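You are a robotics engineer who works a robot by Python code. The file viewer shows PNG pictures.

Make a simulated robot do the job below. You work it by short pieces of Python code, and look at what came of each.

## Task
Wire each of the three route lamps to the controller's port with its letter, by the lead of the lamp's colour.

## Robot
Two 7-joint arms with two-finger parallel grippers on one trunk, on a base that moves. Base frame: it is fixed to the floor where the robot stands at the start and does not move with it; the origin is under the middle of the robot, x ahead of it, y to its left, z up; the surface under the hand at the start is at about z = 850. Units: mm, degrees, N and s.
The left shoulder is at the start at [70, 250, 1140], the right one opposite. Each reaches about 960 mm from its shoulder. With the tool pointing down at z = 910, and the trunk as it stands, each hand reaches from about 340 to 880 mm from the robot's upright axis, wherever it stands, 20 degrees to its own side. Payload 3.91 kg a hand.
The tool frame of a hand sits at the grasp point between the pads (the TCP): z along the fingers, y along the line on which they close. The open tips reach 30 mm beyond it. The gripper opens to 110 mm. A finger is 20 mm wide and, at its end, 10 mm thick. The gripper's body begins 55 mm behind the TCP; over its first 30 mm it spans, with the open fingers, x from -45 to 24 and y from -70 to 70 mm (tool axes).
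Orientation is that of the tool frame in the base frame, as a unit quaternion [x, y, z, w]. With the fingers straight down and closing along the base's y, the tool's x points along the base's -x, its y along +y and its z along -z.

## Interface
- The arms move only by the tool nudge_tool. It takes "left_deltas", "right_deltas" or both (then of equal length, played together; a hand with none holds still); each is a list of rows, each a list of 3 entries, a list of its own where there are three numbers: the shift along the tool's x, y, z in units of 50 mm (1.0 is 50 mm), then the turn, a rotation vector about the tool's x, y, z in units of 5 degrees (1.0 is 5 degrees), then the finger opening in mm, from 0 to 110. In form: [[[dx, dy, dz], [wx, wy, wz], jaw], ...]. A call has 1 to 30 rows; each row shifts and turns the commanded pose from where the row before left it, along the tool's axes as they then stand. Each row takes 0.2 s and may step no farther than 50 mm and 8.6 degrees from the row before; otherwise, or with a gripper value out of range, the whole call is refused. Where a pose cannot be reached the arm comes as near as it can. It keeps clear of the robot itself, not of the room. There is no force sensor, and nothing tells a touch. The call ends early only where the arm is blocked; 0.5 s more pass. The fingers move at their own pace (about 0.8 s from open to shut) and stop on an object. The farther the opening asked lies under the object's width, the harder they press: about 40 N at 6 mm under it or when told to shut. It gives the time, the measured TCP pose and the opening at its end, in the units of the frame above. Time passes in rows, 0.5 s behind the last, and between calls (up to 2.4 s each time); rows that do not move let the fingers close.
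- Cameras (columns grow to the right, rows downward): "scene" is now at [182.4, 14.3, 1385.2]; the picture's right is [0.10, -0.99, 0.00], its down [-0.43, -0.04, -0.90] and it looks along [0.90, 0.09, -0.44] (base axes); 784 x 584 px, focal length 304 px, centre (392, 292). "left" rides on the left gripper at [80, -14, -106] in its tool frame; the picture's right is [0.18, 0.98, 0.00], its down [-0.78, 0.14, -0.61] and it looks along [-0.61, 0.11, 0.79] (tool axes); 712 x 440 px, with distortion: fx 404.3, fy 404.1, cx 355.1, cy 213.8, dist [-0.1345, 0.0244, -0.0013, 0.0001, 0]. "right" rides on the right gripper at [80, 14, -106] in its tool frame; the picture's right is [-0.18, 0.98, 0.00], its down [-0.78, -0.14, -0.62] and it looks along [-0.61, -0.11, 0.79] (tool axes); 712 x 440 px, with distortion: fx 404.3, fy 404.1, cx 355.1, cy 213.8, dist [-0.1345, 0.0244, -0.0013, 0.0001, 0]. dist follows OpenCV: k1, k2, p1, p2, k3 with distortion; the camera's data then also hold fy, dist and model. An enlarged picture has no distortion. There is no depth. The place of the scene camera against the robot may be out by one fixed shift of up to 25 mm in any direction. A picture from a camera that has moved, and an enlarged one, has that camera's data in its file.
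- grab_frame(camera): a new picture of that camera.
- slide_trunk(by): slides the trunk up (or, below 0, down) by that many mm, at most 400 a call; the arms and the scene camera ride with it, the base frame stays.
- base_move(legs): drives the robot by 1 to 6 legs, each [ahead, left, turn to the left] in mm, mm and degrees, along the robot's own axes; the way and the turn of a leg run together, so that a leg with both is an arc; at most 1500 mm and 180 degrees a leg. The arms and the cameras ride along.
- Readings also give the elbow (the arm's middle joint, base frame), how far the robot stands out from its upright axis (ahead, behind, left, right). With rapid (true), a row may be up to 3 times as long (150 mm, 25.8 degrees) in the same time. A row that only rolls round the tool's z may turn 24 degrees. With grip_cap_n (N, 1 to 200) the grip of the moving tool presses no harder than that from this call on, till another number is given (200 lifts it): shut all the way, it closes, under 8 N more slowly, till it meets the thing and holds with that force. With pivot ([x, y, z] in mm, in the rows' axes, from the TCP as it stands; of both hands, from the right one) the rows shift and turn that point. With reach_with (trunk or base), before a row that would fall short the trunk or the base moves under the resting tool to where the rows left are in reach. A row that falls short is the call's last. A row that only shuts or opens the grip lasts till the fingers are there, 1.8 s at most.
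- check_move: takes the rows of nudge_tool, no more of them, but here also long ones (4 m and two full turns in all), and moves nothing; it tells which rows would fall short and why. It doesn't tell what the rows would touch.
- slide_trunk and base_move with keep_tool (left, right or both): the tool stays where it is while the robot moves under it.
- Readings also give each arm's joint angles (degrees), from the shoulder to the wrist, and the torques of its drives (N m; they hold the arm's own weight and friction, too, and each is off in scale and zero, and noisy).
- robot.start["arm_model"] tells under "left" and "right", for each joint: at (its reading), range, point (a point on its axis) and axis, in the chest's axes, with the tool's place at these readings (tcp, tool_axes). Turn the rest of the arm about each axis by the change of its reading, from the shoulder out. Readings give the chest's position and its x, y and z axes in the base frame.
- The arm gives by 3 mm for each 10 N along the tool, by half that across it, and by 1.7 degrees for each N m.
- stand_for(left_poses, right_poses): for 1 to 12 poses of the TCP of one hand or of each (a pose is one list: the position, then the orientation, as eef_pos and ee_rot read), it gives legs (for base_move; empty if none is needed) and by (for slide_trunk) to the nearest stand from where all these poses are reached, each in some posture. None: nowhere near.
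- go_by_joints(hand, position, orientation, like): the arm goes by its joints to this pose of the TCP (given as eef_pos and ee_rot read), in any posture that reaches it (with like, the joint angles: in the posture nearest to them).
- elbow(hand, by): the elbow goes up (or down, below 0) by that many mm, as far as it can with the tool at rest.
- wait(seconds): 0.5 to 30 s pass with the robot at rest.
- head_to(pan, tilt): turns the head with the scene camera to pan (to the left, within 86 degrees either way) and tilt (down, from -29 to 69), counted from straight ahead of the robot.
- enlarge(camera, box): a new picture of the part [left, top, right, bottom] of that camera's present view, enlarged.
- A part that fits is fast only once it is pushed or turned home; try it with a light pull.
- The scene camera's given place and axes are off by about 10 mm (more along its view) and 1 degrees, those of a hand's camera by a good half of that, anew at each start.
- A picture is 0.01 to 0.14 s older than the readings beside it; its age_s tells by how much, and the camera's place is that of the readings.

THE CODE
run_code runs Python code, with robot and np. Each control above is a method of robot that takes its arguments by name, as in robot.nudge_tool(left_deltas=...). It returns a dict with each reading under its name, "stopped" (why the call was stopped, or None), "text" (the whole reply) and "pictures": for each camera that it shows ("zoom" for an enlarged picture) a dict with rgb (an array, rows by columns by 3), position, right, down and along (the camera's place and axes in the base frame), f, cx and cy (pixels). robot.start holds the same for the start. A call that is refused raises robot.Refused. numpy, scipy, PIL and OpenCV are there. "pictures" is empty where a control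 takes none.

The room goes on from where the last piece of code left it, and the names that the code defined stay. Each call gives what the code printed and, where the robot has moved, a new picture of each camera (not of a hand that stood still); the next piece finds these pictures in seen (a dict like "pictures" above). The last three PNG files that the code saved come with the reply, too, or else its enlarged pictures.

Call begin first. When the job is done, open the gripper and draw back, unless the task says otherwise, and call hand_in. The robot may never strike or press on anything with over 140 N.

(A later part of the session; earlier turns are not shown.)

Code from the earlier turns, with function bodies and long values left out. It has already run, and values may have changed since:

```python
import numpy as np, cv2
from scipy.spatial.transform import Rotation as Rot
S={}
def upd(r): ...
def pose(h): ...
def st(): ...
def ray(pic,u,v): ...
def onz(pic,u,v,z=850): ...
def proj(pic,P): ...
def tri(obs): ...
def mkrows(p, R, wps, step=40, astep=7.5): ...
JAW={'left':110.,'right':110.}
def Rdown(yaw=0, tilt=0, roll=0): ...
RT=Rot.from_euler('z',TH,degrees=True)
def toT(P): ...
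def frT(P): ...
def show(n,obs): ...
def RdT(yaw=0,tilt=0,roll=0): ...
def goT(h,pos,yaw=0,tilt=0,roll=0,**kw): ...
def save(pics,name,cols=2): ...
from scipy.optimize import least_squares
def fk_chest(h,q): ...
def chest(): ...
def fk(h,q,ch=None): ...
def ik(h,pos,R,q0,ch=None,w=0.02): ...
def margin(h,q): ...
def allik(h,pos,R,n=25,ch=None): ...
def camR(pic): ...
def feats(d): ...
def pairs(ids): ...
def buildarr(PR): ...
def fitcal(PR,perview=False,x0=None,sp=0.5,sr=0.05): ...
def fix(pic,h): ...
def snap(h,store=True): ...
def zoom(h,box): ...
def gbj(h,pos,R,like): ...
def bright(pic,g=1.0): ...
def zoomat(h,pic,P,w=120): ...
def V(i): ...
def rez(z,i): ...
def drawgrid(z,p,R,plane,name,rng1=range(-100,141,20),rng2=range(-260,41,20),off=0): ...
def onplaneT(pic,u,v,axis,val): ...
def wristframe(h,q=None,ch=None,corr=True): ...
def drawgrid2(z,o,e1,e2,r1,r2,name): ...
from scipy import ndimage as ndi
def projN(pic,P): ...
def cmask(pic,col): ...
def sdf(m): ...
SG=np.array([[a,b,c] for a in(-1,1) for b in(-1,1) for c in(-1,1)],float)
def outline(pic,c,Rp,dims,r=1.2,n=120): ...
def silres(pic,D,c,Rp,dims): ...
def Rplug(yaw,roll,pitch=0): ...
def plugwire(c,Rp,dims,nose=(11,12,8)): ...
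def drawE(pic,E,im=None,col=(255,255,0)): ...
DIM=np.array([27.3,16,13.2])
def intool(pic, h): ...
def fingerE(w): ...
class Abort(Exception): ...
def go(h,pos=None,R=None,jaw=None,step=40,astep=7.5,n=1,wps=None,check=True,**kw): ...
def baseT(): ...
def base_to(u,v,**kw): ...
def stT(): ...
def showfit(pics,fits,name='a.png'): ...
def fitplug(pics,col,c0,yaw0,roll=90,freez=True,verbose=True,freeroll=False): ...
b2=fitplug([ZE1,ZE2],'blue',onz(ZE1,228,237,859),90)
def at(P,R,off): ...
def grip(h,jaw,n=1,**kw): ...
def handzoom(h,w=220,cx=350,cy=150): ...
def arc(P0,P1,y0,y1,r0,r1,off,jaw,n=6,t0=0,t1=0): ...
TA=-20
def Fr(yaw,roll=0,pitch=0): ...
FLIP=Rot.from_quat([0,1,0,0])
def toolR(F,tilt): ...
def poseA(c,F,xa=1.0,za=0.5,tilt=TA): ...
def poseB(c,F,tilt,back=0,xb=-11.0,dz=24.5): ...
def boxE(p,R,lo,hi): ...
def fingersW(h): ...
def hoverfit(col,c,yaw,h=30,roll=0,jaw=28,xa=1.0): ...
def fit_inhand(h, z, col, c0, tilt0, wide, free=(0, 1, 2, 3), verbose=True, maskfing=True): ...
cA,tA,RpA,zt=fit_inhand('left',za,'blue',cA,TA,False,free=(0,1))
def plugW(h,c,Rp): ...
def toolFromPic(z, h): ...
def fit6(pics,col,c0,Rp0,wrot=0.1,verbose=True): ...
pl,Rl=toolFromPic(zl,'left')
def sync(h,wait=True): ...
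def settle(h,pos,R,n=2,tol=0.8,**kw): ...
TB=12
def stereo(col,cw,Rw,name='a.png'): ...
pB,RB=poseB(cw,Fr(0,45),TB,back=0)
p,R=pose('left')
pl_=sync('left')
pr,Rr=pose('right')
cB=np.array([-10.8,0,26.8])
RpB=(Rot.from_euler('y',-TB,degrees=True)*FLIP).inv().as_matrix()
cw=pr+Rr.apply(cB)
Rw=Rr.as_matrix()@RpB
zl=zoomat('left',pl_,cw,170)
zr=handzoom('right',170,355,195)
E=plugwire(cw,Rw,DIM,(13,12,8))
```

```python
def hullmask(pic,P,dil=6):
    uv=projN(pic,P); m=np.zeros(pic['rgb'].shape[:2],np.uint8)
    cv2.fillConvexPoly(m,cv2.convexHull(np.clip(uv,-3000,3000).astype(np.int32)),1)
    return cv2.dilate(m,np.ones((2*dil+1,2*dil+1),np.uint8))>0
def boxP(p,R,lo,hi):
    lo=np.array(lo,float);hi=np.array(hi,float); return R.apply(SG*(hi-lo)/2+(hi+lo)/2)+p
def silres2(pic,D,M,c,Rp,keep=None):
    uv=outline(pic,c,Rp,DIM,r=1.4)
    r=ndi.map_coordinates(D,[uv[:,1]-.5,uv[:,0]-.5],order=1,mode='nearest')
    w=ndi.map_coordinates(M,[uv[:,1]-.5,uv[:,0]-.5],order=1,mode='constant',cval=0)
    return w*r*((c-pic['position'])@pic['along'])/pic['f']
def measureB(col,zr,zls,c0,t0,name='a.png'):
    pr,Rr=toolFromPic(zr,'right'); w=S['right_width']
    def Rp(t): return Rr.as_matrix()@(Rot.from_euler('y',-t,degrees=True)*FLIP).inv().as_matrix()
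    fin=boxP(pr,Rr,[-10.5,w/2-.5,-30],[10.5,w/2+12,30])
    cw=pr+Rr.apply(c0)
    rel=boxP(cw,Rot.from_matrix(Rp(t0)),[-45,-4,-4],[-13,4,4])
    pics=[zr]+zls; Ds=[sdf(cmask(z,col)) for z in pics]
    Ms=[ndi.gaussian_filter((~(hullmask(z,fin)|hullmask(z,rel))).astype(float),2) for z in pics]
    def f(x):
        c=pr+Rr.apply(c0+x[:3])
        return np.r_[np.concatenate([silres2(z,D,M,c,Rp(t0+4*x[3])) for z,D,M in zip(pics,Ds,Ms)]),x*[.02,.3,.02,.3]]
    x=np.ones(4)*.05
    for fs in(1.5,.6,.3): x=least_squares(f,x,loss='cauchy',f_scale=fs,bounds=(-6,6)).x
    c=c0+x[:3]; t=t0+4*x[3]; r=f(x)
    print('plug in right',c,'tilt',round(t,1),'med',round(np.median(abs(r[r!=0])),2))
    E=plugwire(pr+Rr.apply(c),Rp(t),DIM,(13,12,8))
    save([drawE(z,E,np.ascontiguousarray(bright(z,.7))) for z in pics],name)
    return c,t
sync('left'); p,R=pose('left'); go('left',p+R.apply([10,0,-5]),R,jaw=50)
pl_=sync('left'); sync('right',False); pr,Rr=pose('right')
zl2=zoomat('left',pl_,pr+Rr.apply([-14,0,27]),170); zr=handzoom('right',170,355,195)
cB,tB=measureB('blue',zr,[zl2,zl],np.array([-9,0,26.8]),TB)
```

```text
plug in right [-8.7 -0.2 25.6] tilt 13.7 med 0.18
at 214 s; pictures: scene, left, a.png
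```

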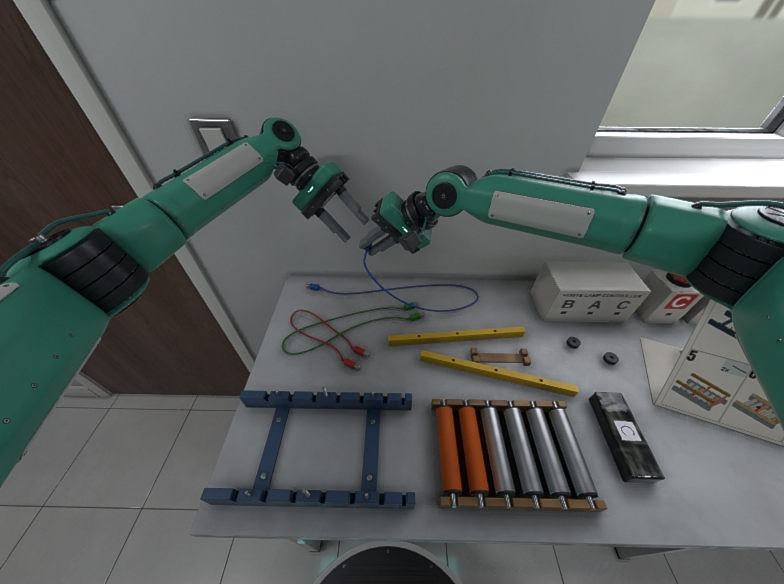

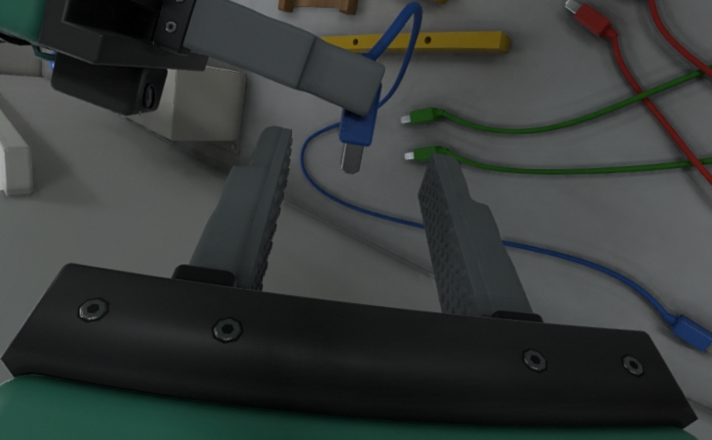

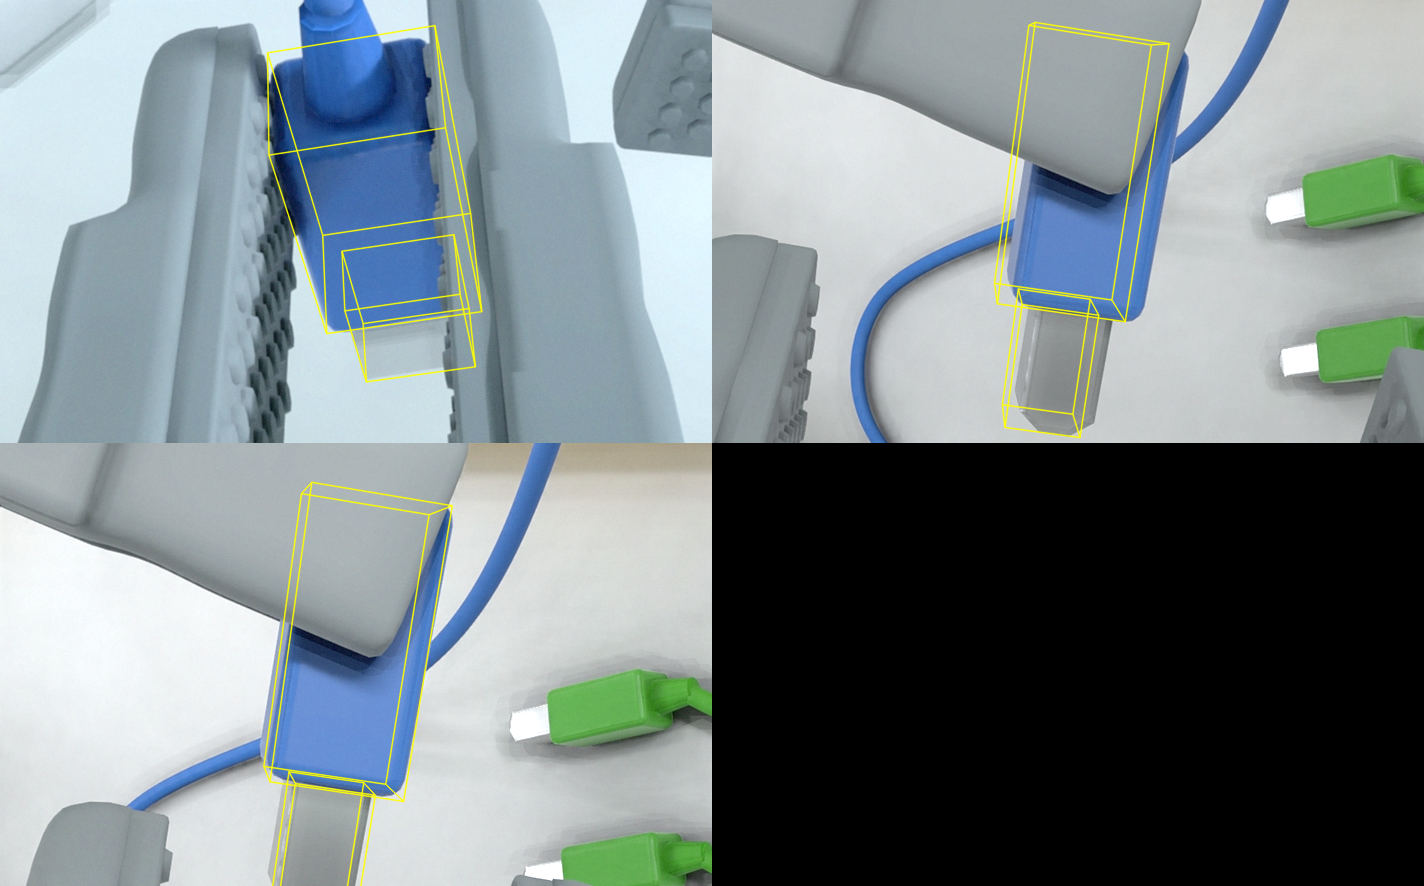

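```python
cB=np.array([-8.7,-0.1,26.1]); tB=13.0
def poseP(c,yaw=0,roll=0,pitch=0):
    R=toolR(Fr(yaw,roll,pitch),tB); return at(c,R,cB),R
p,R=pose('left'); go('left',p+R.apply([-5,0,-40]),R)
goT('left',[880,330,1100],30,-15,0,jaw=50)
go('right',*poseP(frT([900,0,1150])),step=25)
goT('left',[945,350,980],80,-15,-10)
E1=sync('left'); z=zoomat('left',E1,frT([998,347,859]),200); stT()
```

```text
left [944.6 351.2 978.8] yaw,tilt,roll [ 80.1 -15.   -9.9] w 49.7 q [76.9, 34.2, -86.2, 66.5, 92.1, -67.5, 108.6] elbow [ 595.2  585.1 1217.3]
right [ 886.4    1.  1176. ] yaw,tilt,roll [ 0.1 12.7  0.3] w 14.8 q [105.9, 28.0, -103.4, 85.5, 93.8, -78.0, 56.8] elbow [ 611.  -292.9 1385.7]
base (array([192.7, 128.6]), 10.1) chest z 1291.9 clock 221.5
at 221 s; pictures: scene, right, left, 357_zoom.png
```

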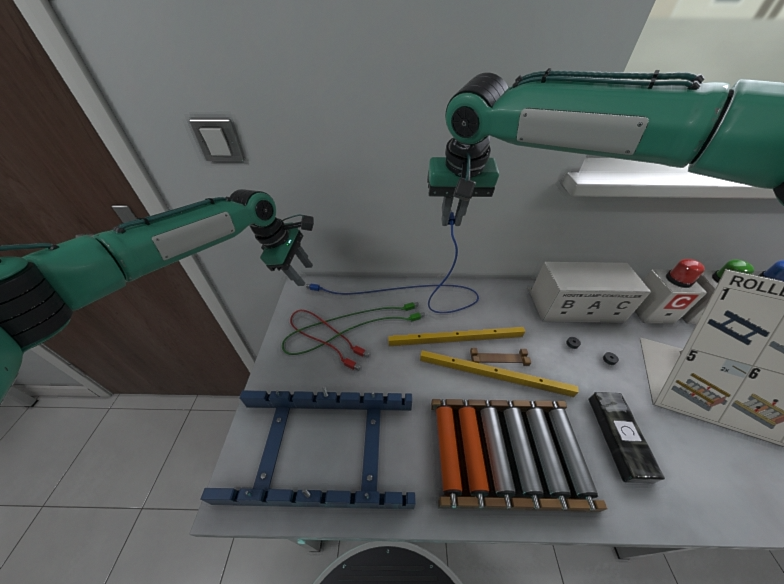

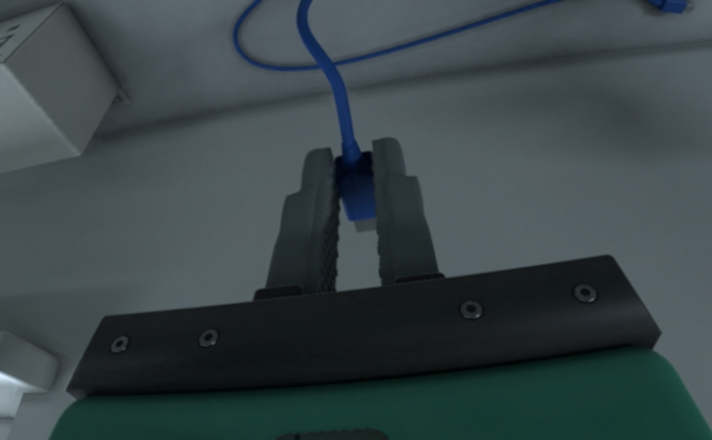

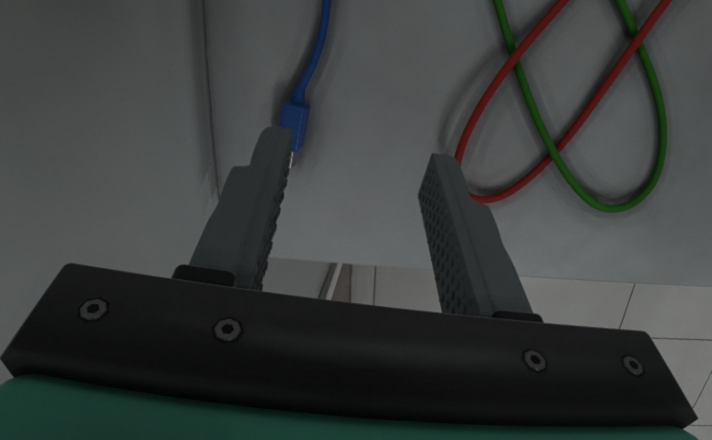

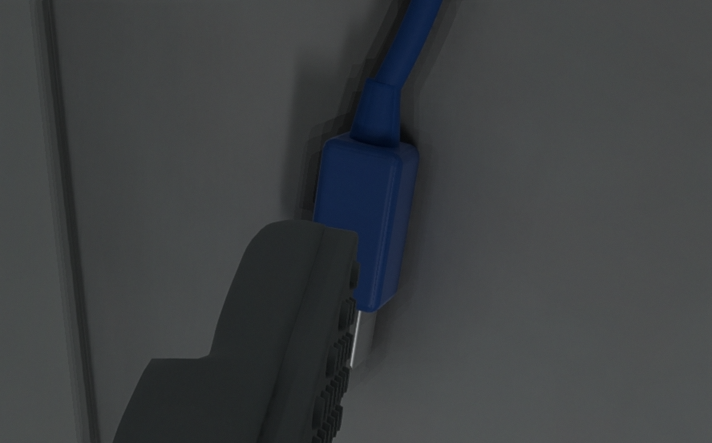

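```python
c=b2[0].copy(); c[2]=859; yaw=92.5
R=RdT(yaw,0,-15); off=np.array([0,0,30.0])
go('left',at(c,R,off)+R.apply([0,0,-45]),R,jaw=26,step=25)
pic=sync('left'); z=zoomat('left',pic,c,200)
f2=fitplug([z],'blue',c,yaw,freez=False); c=f2[0]; yaw=f2[1]
R=RdT(yaw,0,-15)
print(settle('left',at(c+[0,0,1],R,off),R,step=12))
za=handzoom('left')
print(grip('left',0,2))
zb=handzoom('left')
save([bright(z),bright(za),bright(zb)],'a.png'); stT()
```

```text
blue [998.4 345.2 859. ] yaw 79.3 droll,pitch [0. 0.] med 0.22
[0.4 0.5 1.7]
13.5
left [991.7 347.1 890.6] yaw,tilt,roll [ 79.2   0.1 -15.1] w 13.5 q [74.5, 23.2, -95.1, 52.4, 78.9, -58.1, 112.5] elbow [ 625.7  515.4 1189.1]
right [ 885.2    1.1 1176.5] yaw,tilt,roll [ 0.1 12.7  0.3] w 14.8 q [105.9, 28.0, -103.4, 85.6, 93.8, -78.0, 56.8] elbow [ 611.6 -295.8 1390.8]
base (array([192.7, 128.6]), 10.1) chest z 1292.7 clock 226.7
at 227 s; pictures: scene, left, a.png
```

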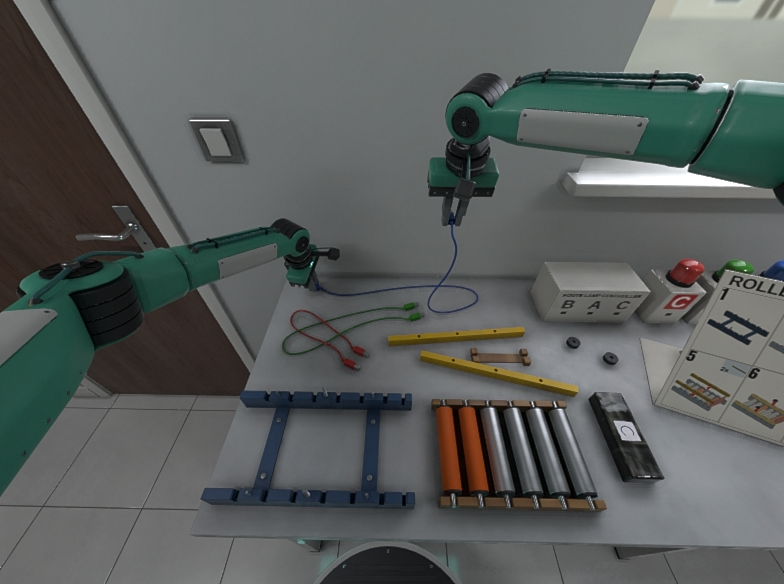

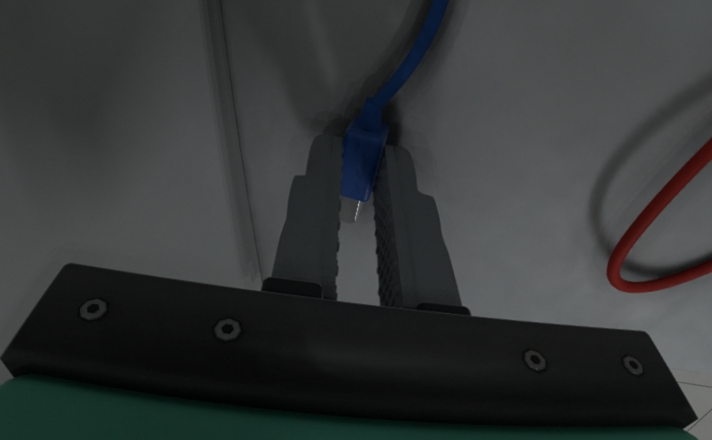

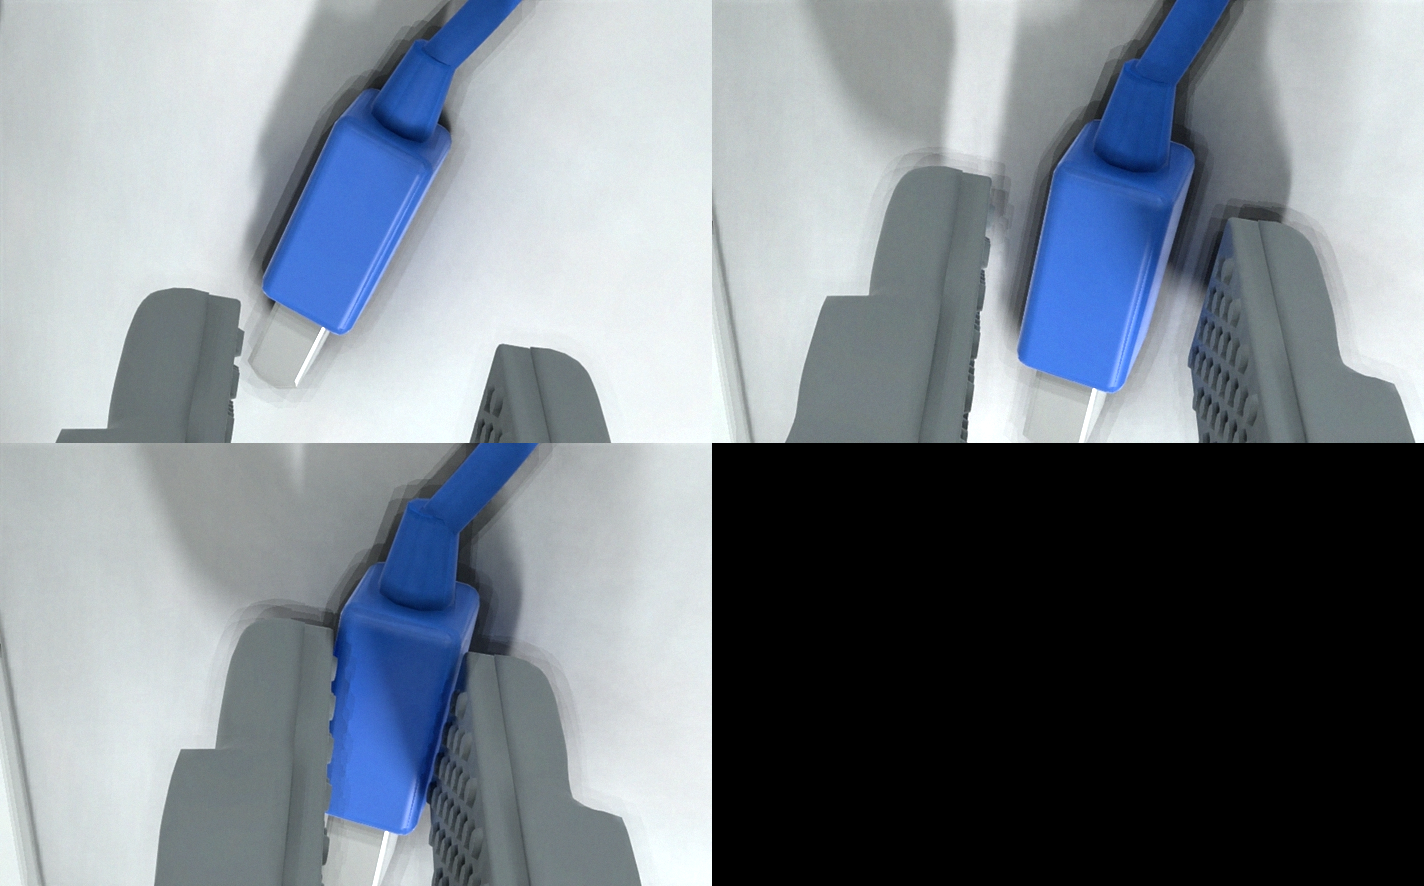

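```python
p,Rn=pose('left'); d=frT([-42,-25,0])
go('left',wps=[(p+[0,0,12],R,0),(p+d+[0,0,12],R,0),(p+d+[0,0,-0.3],R,0)],step=10)
grip('left',28,2)
p,Rn=pose('left'); go('left',p+[0,0,40],R,step=15)
c=c+d
f2,z=hoverfit('blue',c,yaw)
c,yaw,_=f2
def descendA(col,c,yaw,xa=0.0,za=0.0):
    p,R=poseA(c,Fr(yaw),xa,za)
    print('settle',settle('left',p,R,step=10))
    z=handzoom('left',220,350,120)
    f=fitplug([z],col,c,yaw,freez=False)
    pl,Rl=toolFromPic(z,'left'); print('in left',Rl.inv().apply(f[0]-pl))
    return f,z
f2,za=descendA('blue',c,yaw)
showfit([z,za],[f2]); stT()
```

```text
blue [955.6 322.6 859. ] yaw 84.3 droll,pitch [0. 0.] med 0.16
settle [-1.  -0.  -0.1]
blue [955.5 323.4 859. ] yaw 84.3 droll,pitch [0. 0.] med 0.13
in left [ 9.3 -0.7 29.6]
left [956.5 342.2 883.7] yaw,tilt,roll [ 84.1 -19.9  -0.3] w 28.4 q [69.8, 22.7, -84.0, 42.8, 98.9, -70.4, 98.7] elbow [ 615.5  515.5 1167.9]
right [ 885.4    1.3 1176.4] yaw,tilt,roll [ 0.1 12.7  0.3] w 14.8 q [105.8, 28.1, -103.5, 85.7, 93.6, -77.8, 56.9] elbow [ 609.8 -293.4 1388.7]
base (array([192.7, 128.6]), 10.1) chest z 1294.3 clock 236.8
at 237 s; pictures: scene, left, a.png
```

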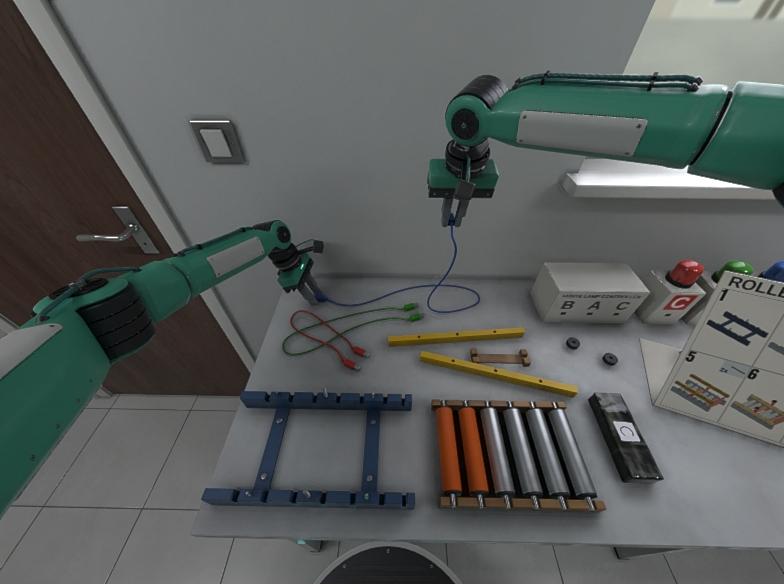

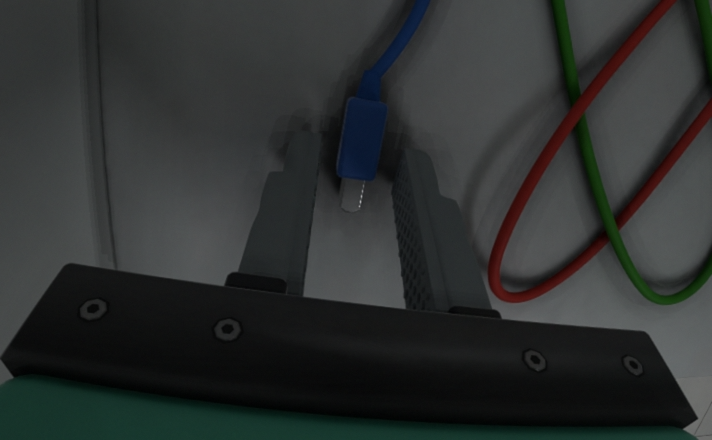

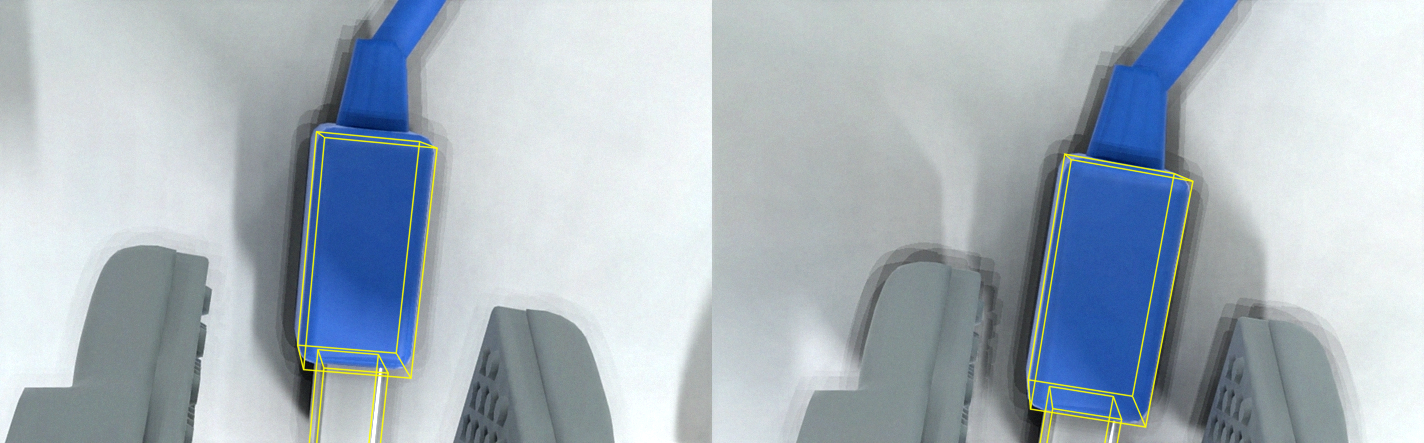

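```python
print(grip('left',0,2))
za=handzoom('left',220,360,140)
cA,tA,RpA,zt=fit_inhand('left',za,'blue',np.array([9.3,0,29.6]),TA,False,free=(0,1))
p,R=pose('left'); go('left',p+[0,0,60],R,step=15)
def poseAH(c,yaw=0,roll=0):
    R=toolR(Fr(yaw,roll),TA); return at(c,R,cA),R
go('left',*poseAH(frT([900,300,1100]),50),step=30)
def go2(pl,Rl,pr,Rr,step=30,astep=6):
    a=pose('left');b=pose('right')
    n=max(len(mkrows(*a,[(pl,Rl,0)],step,astep)),len(mkrows(*b,[(pr,Rr,0)],step,astep)))
    L=mkrows(*a,[(pl,Rl,JAW['left'],n)],step,astep);Rw=mkrows(*b,[(pr,Rr,JAW['right'],n)],step,astep)
    for i in range(0,n,30):
        t=robot.check_move(left_deltas=L[i:i+30],right_deltas=Rw[i:i+30])['text']
        if 'every row is in reach' not in t: raise Abort(t)
        r=upd(robot.nudge_tool(left_deltas=L[i:i+30],right_deltas=Rw[i:i+30]))
        if r.get('stopped'): raise Abort(r['stopped'])
go2(*poseAH(frT([860,340,1270]),0),*poseP(frT([880,0,1270])))
r=upd(robot.slide_trunk(by=170))
stT()
# room model (table frame)
def quadpts(a,b,c,d,s=8):
    a,b,c,d=map(np.array,(a,b,c,d)); n=int(np.linalg.norm(b-a)/s)+2;m=int(np.linalg.norm(d-a)/s)+2
    u,v=np.meshgrid(np.linspace(0,1,n),np.linspace(0,1,m)); u=u.ravel()[:,None];v=v.ravel()[:,None]
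    return (a*(1-u)+b*u)*(1-v)+(d*(1-u)+c*u)*v
def boxpts(lo,hi,s=8):
    (x0,y0,z0),(x1,y1,z1)=lo,hi
    return np.r_[quadpts([x0,y0,z0],[x0,y1,z0],[x0,y1,z1],[x0,y0,z1],s),quadpts([x0,y0,z1],[x0,y1,z1],[x1,y1,z1],[x1,y0,z1],s),
                 quadpts([x0,y0,z0],[x1,y0,z0],[x1,y0,z1],[x0,y0,z1],s),quadpts([x0,y1,z0],[x1,y1,z0],[x1,y1,z1],[x0,y1,z1],s)]
def cylpts(u,v,r,z0,z1):
    a,z=np.meshgrid(np.linspace(0,2*np.pi,24),np.linspace(z0,z1,8)); return np.c_[u+r*np.cos(a.ravel()),v+r*np.sin(a.ravel()),z.ravel()]
ENV={}
ENV['board']=quadpts([648,-443.6,851],[489,-831,851],[628,-886,1116],[787,-498.5,1116],6)
ENV['rib1']=quadpts([784,-588,853],[619,-521,853],[721,-563,1050],[721.1,-563,1050],6)
ENV['rib2']=quadpts([687,-825,853],[522,-757,853],[624,-799,1050],[624.1,-799,1050],8)
ENV['ctl']=boxpts([873,-501,851],[985,-282,971],6)
for n,(u,v) in dict(C=(870,-595),A=(868,-708),B=(866,-822)).items():
    ENV['lamp'+n]=np.r_[boxpts([u,v-42,851],[u+84,v+42,971],5),cylpts(u+42,v,28,971,982),cylpts(u+42,v,24,982,1030)]
ENV['sill']=boxpts([1000,-1400,1155],[1060,-270,1192],12)
ENV['wall']=quadpts([1055,-1300,851],[1055,600,851],[1055,600,1700],[1055,-1300,1700],25)
HB={'fingers':([-10,-22,-55],[10,22,30]),'body':([-24,-70,-110],[24,70,-55]),'sidebox':([-46,-20,-112],[-24,20,-66]),'cam':([66,-17,-135],[102,17,-96]),'camarm':([0,-12,-135],[70,12,-120])}
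def dbox(P,lo,hi):
    lo=np.array(lo,float);hi=np.array(hi,float); q=np.abs(P-(lo+hi)/2)-(hi-lo)/2
    return np.linalg.norm(np.maximum(q,0),axis=1)+np.minimum(q.max(1),0)
def dseg(P,a,b):
    t=np.clip((P-a)@(b-a)/((b-a)@(b-a)),0,1); return np.linalg.norm(P-a-t[:,None]*(b-a),axis=1)
def dcyl(P,c,ax,r,hl):
    a=(P-c)@ax; rad=np.linalg.norm(P-c-a[:,None]*ax,axis=1); q=np.c_[rad-r,abs(a)-hl]
    return np.linalg.norm(np.maximum(q,0),axis=1)+np.minimum(q.max(1),0)
def clear(h,p=None,R=None,q=None,ch=None,top=4,pr=True):
    if p is None: p,R=pose(h)
    if q is None: q,e=ik(h,p,R,np.array(S[h+'_joint angles']),ch)
    t,Rt,pts,axs=fk(h,q,ch); w=p+R.apply([0,0,-190]); el=pts[3]; fa=(pts[4]-pts[5]);fa/=np.linalg.norm(fa)
    out=[]
    for n,PT in ENV.items():
        P=frT(PT); Pt=R.inv().apply(P-p)
        for k,(lo,hi) in HB.items():
            Q=Pt-([0,14 if h=='right' else -14,0] if k=='cam' else [0,0,0])
            out.append((dbox(Q,lo,hi).min(),k,n))
        out.append((dcyl(Pt,np.array([0,0,-135.]),np.array([0,0,1.]),36,27).min(),'flange',n))
        out.append((min(dcyl(P,w,axs[5],36,37).min(),dcyl(P,w,axs[5],20,50).min()),'wrist',n))
        out.append(((dseg(P,w+fa*55,w+fa*330)-43).min(),'forearm',n))
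        out.append(((dseg(P,el,pts[1])-62).min(),'upper',n))
    out.sort()
    if pr: print(h,[(round(a),b,c) for a,b,c in out[:top]],'q',np.round(q).astype(int).tolist())
    return out[0][0]
```

```text
12.8
in hand left [ 9.2  0.2 29.6] tilt -20.0 med 0.29
left [ 878.6  341.4 1464.5] yaw,tilt,roll [ -0.1 -19.8  -0. ] w 12.8 q [111.1, 23.4, -102.3, 56.0, 119.2, -114.1, 34.9] elbow [ 612.8  516.4 1592.8]
right [ 864.9    2.  1463.8] yaw,tilt,roll [-0.1 13.1 -0.1] w 14.8 q [115.5, 27.8, -99.9, 84.5, 101.0, -87.1, 55.4] elbow [ 587.7 -292.9 1614.4]
base (array([192.7, 128.6]), 10.1) chest z 1460.6 clock 246.6
at 247 s; pictures: scene, right, left, 399_zoom.png
```

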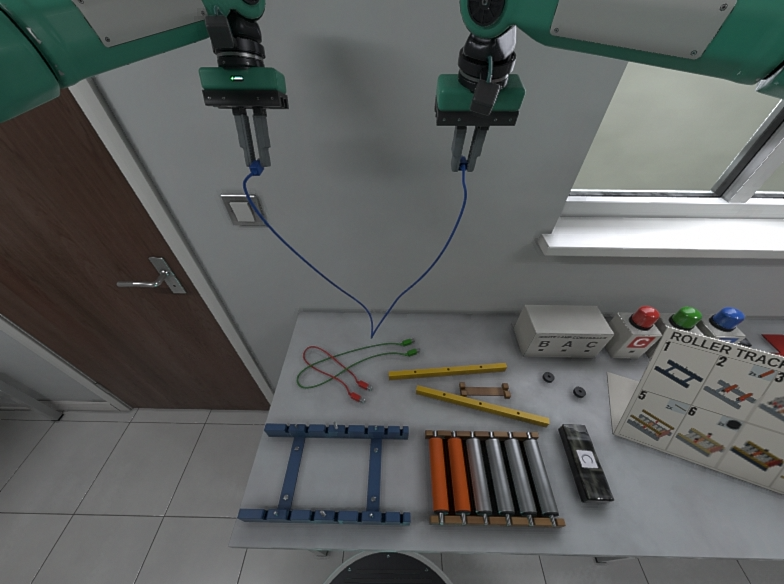

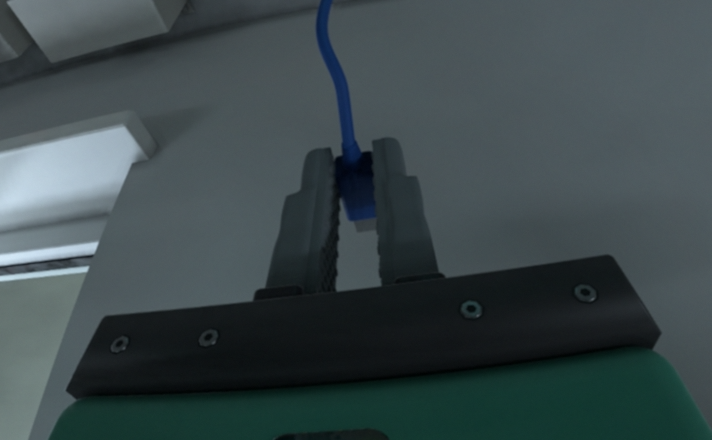

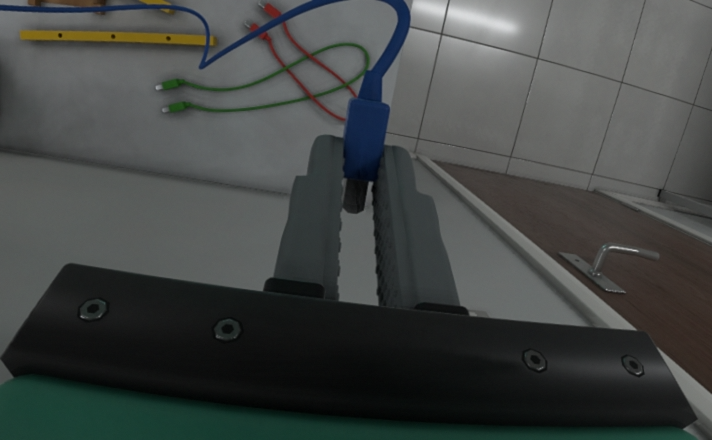

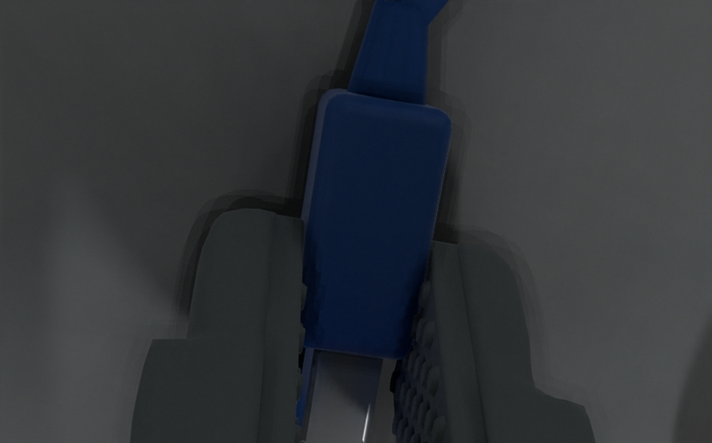

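```python
go2(*poseAH(frT([840,370,1420]),0),*poseP(frT([850,30,1400])))
base_to(200,-260)
stT()
PORT={'cB':frT([876.3,-324.2,890]),'cA':frT([874.4,-392.3,890.3])}
for c in ([830,-330,1200],[810,-324,1000],[815,-324,900],[862,-324,890]):
    clear('right',*poseP(frT(c),-1))
```

```text
base (array([ 198.2, -260. ]), 9.7)
left [ 863.1  -19.7 1445.2] yaw,tilt,roll [ -0.1 -20.3  -0.1] w 12.8 q [112.8, 28.9, -106.7, 63.9, 121.5, -110.7, 35.3] elbow [ 602.2  166.8 1596.5]
right [ 840.3 -360.3 1424.2] yaw,tilt,roll [-0.1 13.1 -0.1] w 14.8 q [113.7, 27.5, -100.5, 91.9, 99.0, -84.2, 63.0] elbow [ 602.2 -681.3 1601.3]
base (array([ 198.2, -260. ]), 9.7) chest z 1459.8 clock 253.9
right [(167, 'fingers', 'board'), (168, 'fingers', 'sill'), (185, 'body', 'board'), (187, 'sidebox', 'sill')] q [99, 24, -109, 98, 83, -71, 76]
right [(66, 'fingers', 'ctl'), (94, 'body', 'board'), (129, 'body', 'ctl'), (133, 'forearm', 'board')] q [80, 20, -115, 89, 65, -60, 82]
right [(50, 'sidebox', 'ctl'), (56, 'fingers', 'ctl'), (62, 'body', 'ctl'), (77, 'forearm', 'board')] q [71, 15, -117, 76, 61, -52, 80]
right [(9, 'fingers', 'ctl'), (14, 'body', 'ctl'), (16, 'sidebox', 'ctl'), (58, 'flange', 'ctl')] q [70, 11, -117, 65, 68, -49, 71]
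at 254 s; pictures: scene, right, left
```

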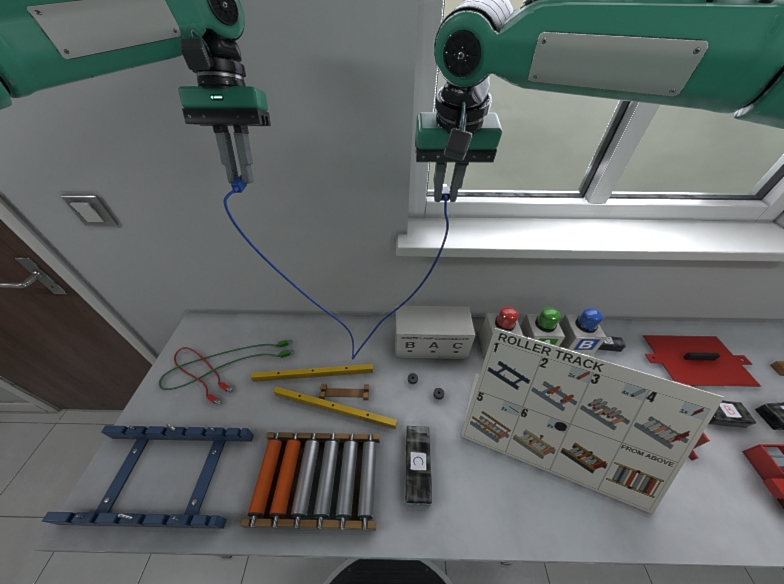

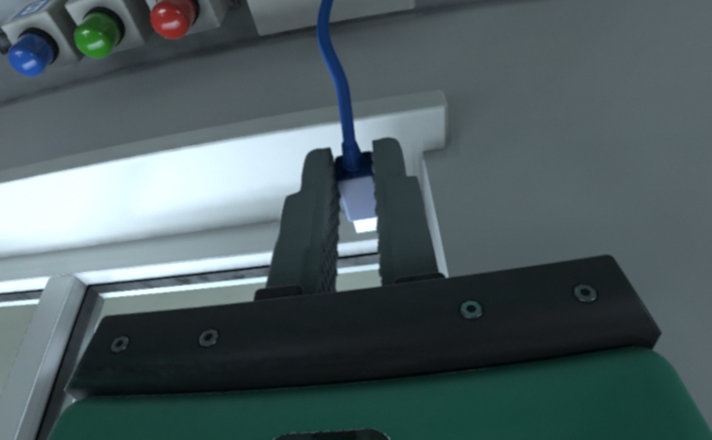

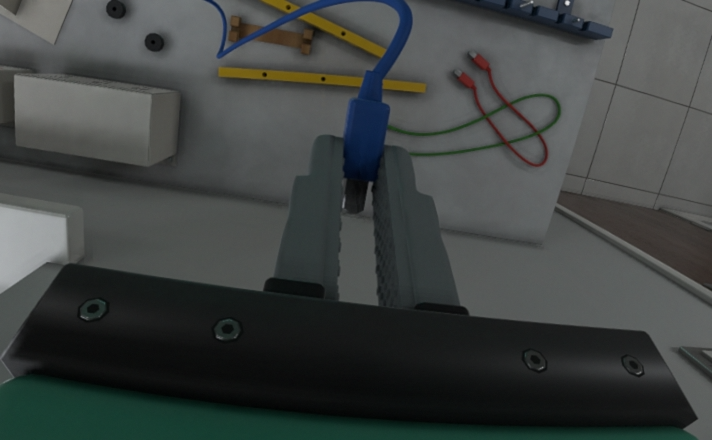

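```python
def cl(h='right'): return clear(h,q=np.array(S[h+'_joint angles']))
go2(*poseAH(frT([850,130,1430]),0),*poseP(frT([830,-324,1200]),-1)); cl()
go('right',*poseP(frT([815,-324,1050]),-1),step=25); cl()
go('right',*poseP(frT([815,-324,940]),-1),step=20); cl()
stT()
pic=sync('right'); Y1=zoomat('right',pic,PORT['cB'],200)
```

```text
right [(168, 'fingers', 'sill'), (172, 'fingers', 'board'), (187, 'sidebox', 'sill'), (187, 'body', 'board')] q [100, 24, -110, 98, 83, -70, 77]
right [(92, 'fingers', 'ctl'), (105, 'body', 'board'), (145, 'fingers', 'board'), (153, 'flange', 'board')] q [86, 21, -116, 93, 69, -61, 83]
right [(55, 'fingers', 'ctl'), (80, 'sidebox', 'ctl'), (80, 'body', 'ctl'), (89, 'body', 'board')] q [76, 17, -119, 82, 63, -53, 83]
left [ 869.2  129.4 1454.4] yaw,tilt,roll [ -0.1 -19.9   0.2] w 12.5 q [115.5, 37.4, -113.4, 57.7, 116.6, -113.3, 18.5] elbow [ 570.3  218.3 1599.8]
right [ 800.7 -323.4  964.2] yaw,tilt,roll [-1.  13.1  0. ] w 14.8 q [76.0, 16.6, -119.0, 82.2, 62.9, -53.3, 82.8] elbow [ 643.1 -610.1 1361.6]
base (array([ 198.2, -259.9]), 9.7) chest z 1464.2 clock 260.8
at 262 s; pictures: scene, right, left, 420_zoom.png
```

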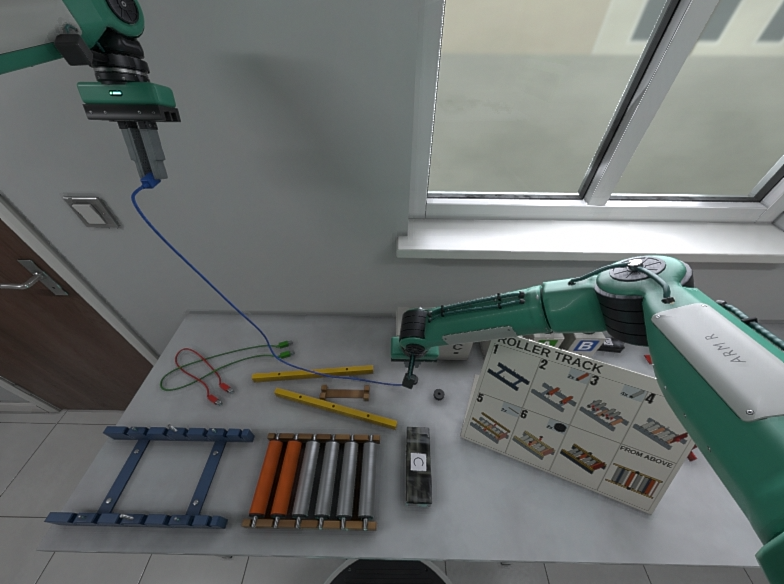

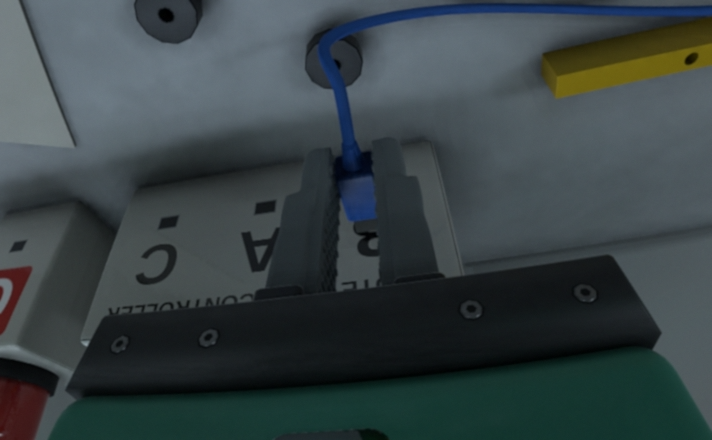

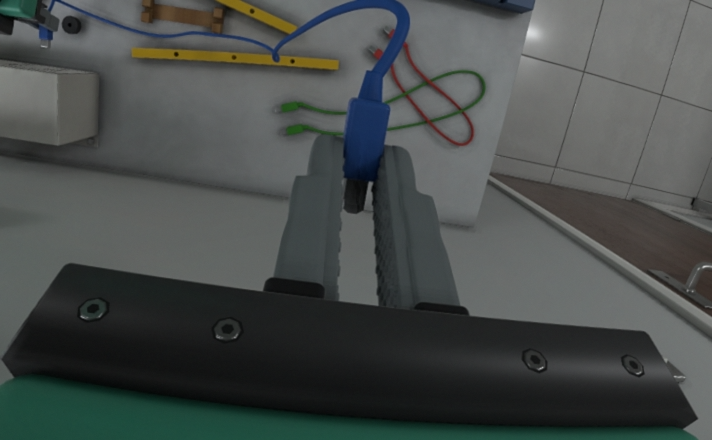

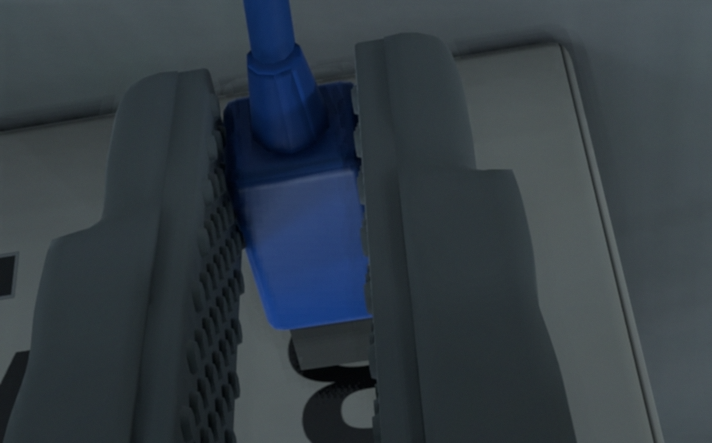

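```python
PORT['cC']=frT([872.5,-460.5,890.3])
def portcorners(z,P0,yaw=-1,dbg=False):
    # corners of the dark opening, from line fits
    F=Fr(yaw); g=ndi.gaussian_filter(z['rgb'].astype(float).mean(2),1.0)
    uv0=proj(z,P0); s=z['f']/((P0-z['position'])@z['along'])
    yy,xx=np.mgrid[:g.shape[0],:g.shape[1]]; near=np.hypot(xx-uv0[0],yy-uv0[1])<12*s
    lo=np.percentile(g[near],8); hi=np.percentile(g[near],85)
    m=g<lo+0.33*(hi-lo); lab,n=ndi.label(m)
    best=None
    for k in range(1,n+1):
        a=(lab==k); A=a.sum()
        if A<20*s*s or A>200*s*s: continue
        cy,cx=ndi.center_of_mass(a); d=np.hypot(cx-uv0[0],cy-uv0[1])
        if best is None or d<best[0]: best=(d,ndi.binary_fill_holes(a),cx+.5,cy+.5,A/s/s)
    return best
def portuv(z,P0):
    b=portcorners(z,P0); return (z,b[2],b[3])
YA=[zoomat('right',pic,PORT['cA'],120)];YC=[zoomat('right',pic,PORT['cC'],120)]
go('right',*poseP(frT([825,-324,896]),-1),step=15); cl()
pic=sync('right')
YA.append(zoomat('right',pic,PORT['cA'],120));YC.append(zoomat('right',pic,PORT['cC'],120));YB=[zoomat('right',pic,PORT['cB'],140)]
for n,Y in(('cA',YA),('cC',YC),('cB',YB)):
    for z in Y:
        b=portcorners(z,PORT[n]); print(n,b and (round(b[0],1),round(b[4],1),onplaneT(z,b[2],b[3],0,toT(PORT[n])[0])))
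save([bright(z) for z in YA+YC+YB],'a.png')
```

```text
right [(38, 'sidebox', 'ctl'), (45, 'fingers', 'ctl'), (50, 'body', 'ctl'), (72, 'forearm', 'board')] q [71, 14, -119, 74, 62, -50, 79]
cA (np.float64(12.5), np.float64(83.9), array([ 874.4, -390.8,  890.9]))
cA (np.float64(18.8), np.float64(93.4), array([ 874.4, -391.3,  892.4]))
cC (np.float64(18.3), np.float64(80.8), array([ 872.5, -457.8,  891.8]))
cC (np.float64(23.0), np.float64(89.8), array([ 872.5, -458. ,  893. ]))
cB (np.float64(347.6), np.float64(53.1), array([ 876.3, -360.1,  872.3]))
at 263 s; pictures: scene, right, a.png
```

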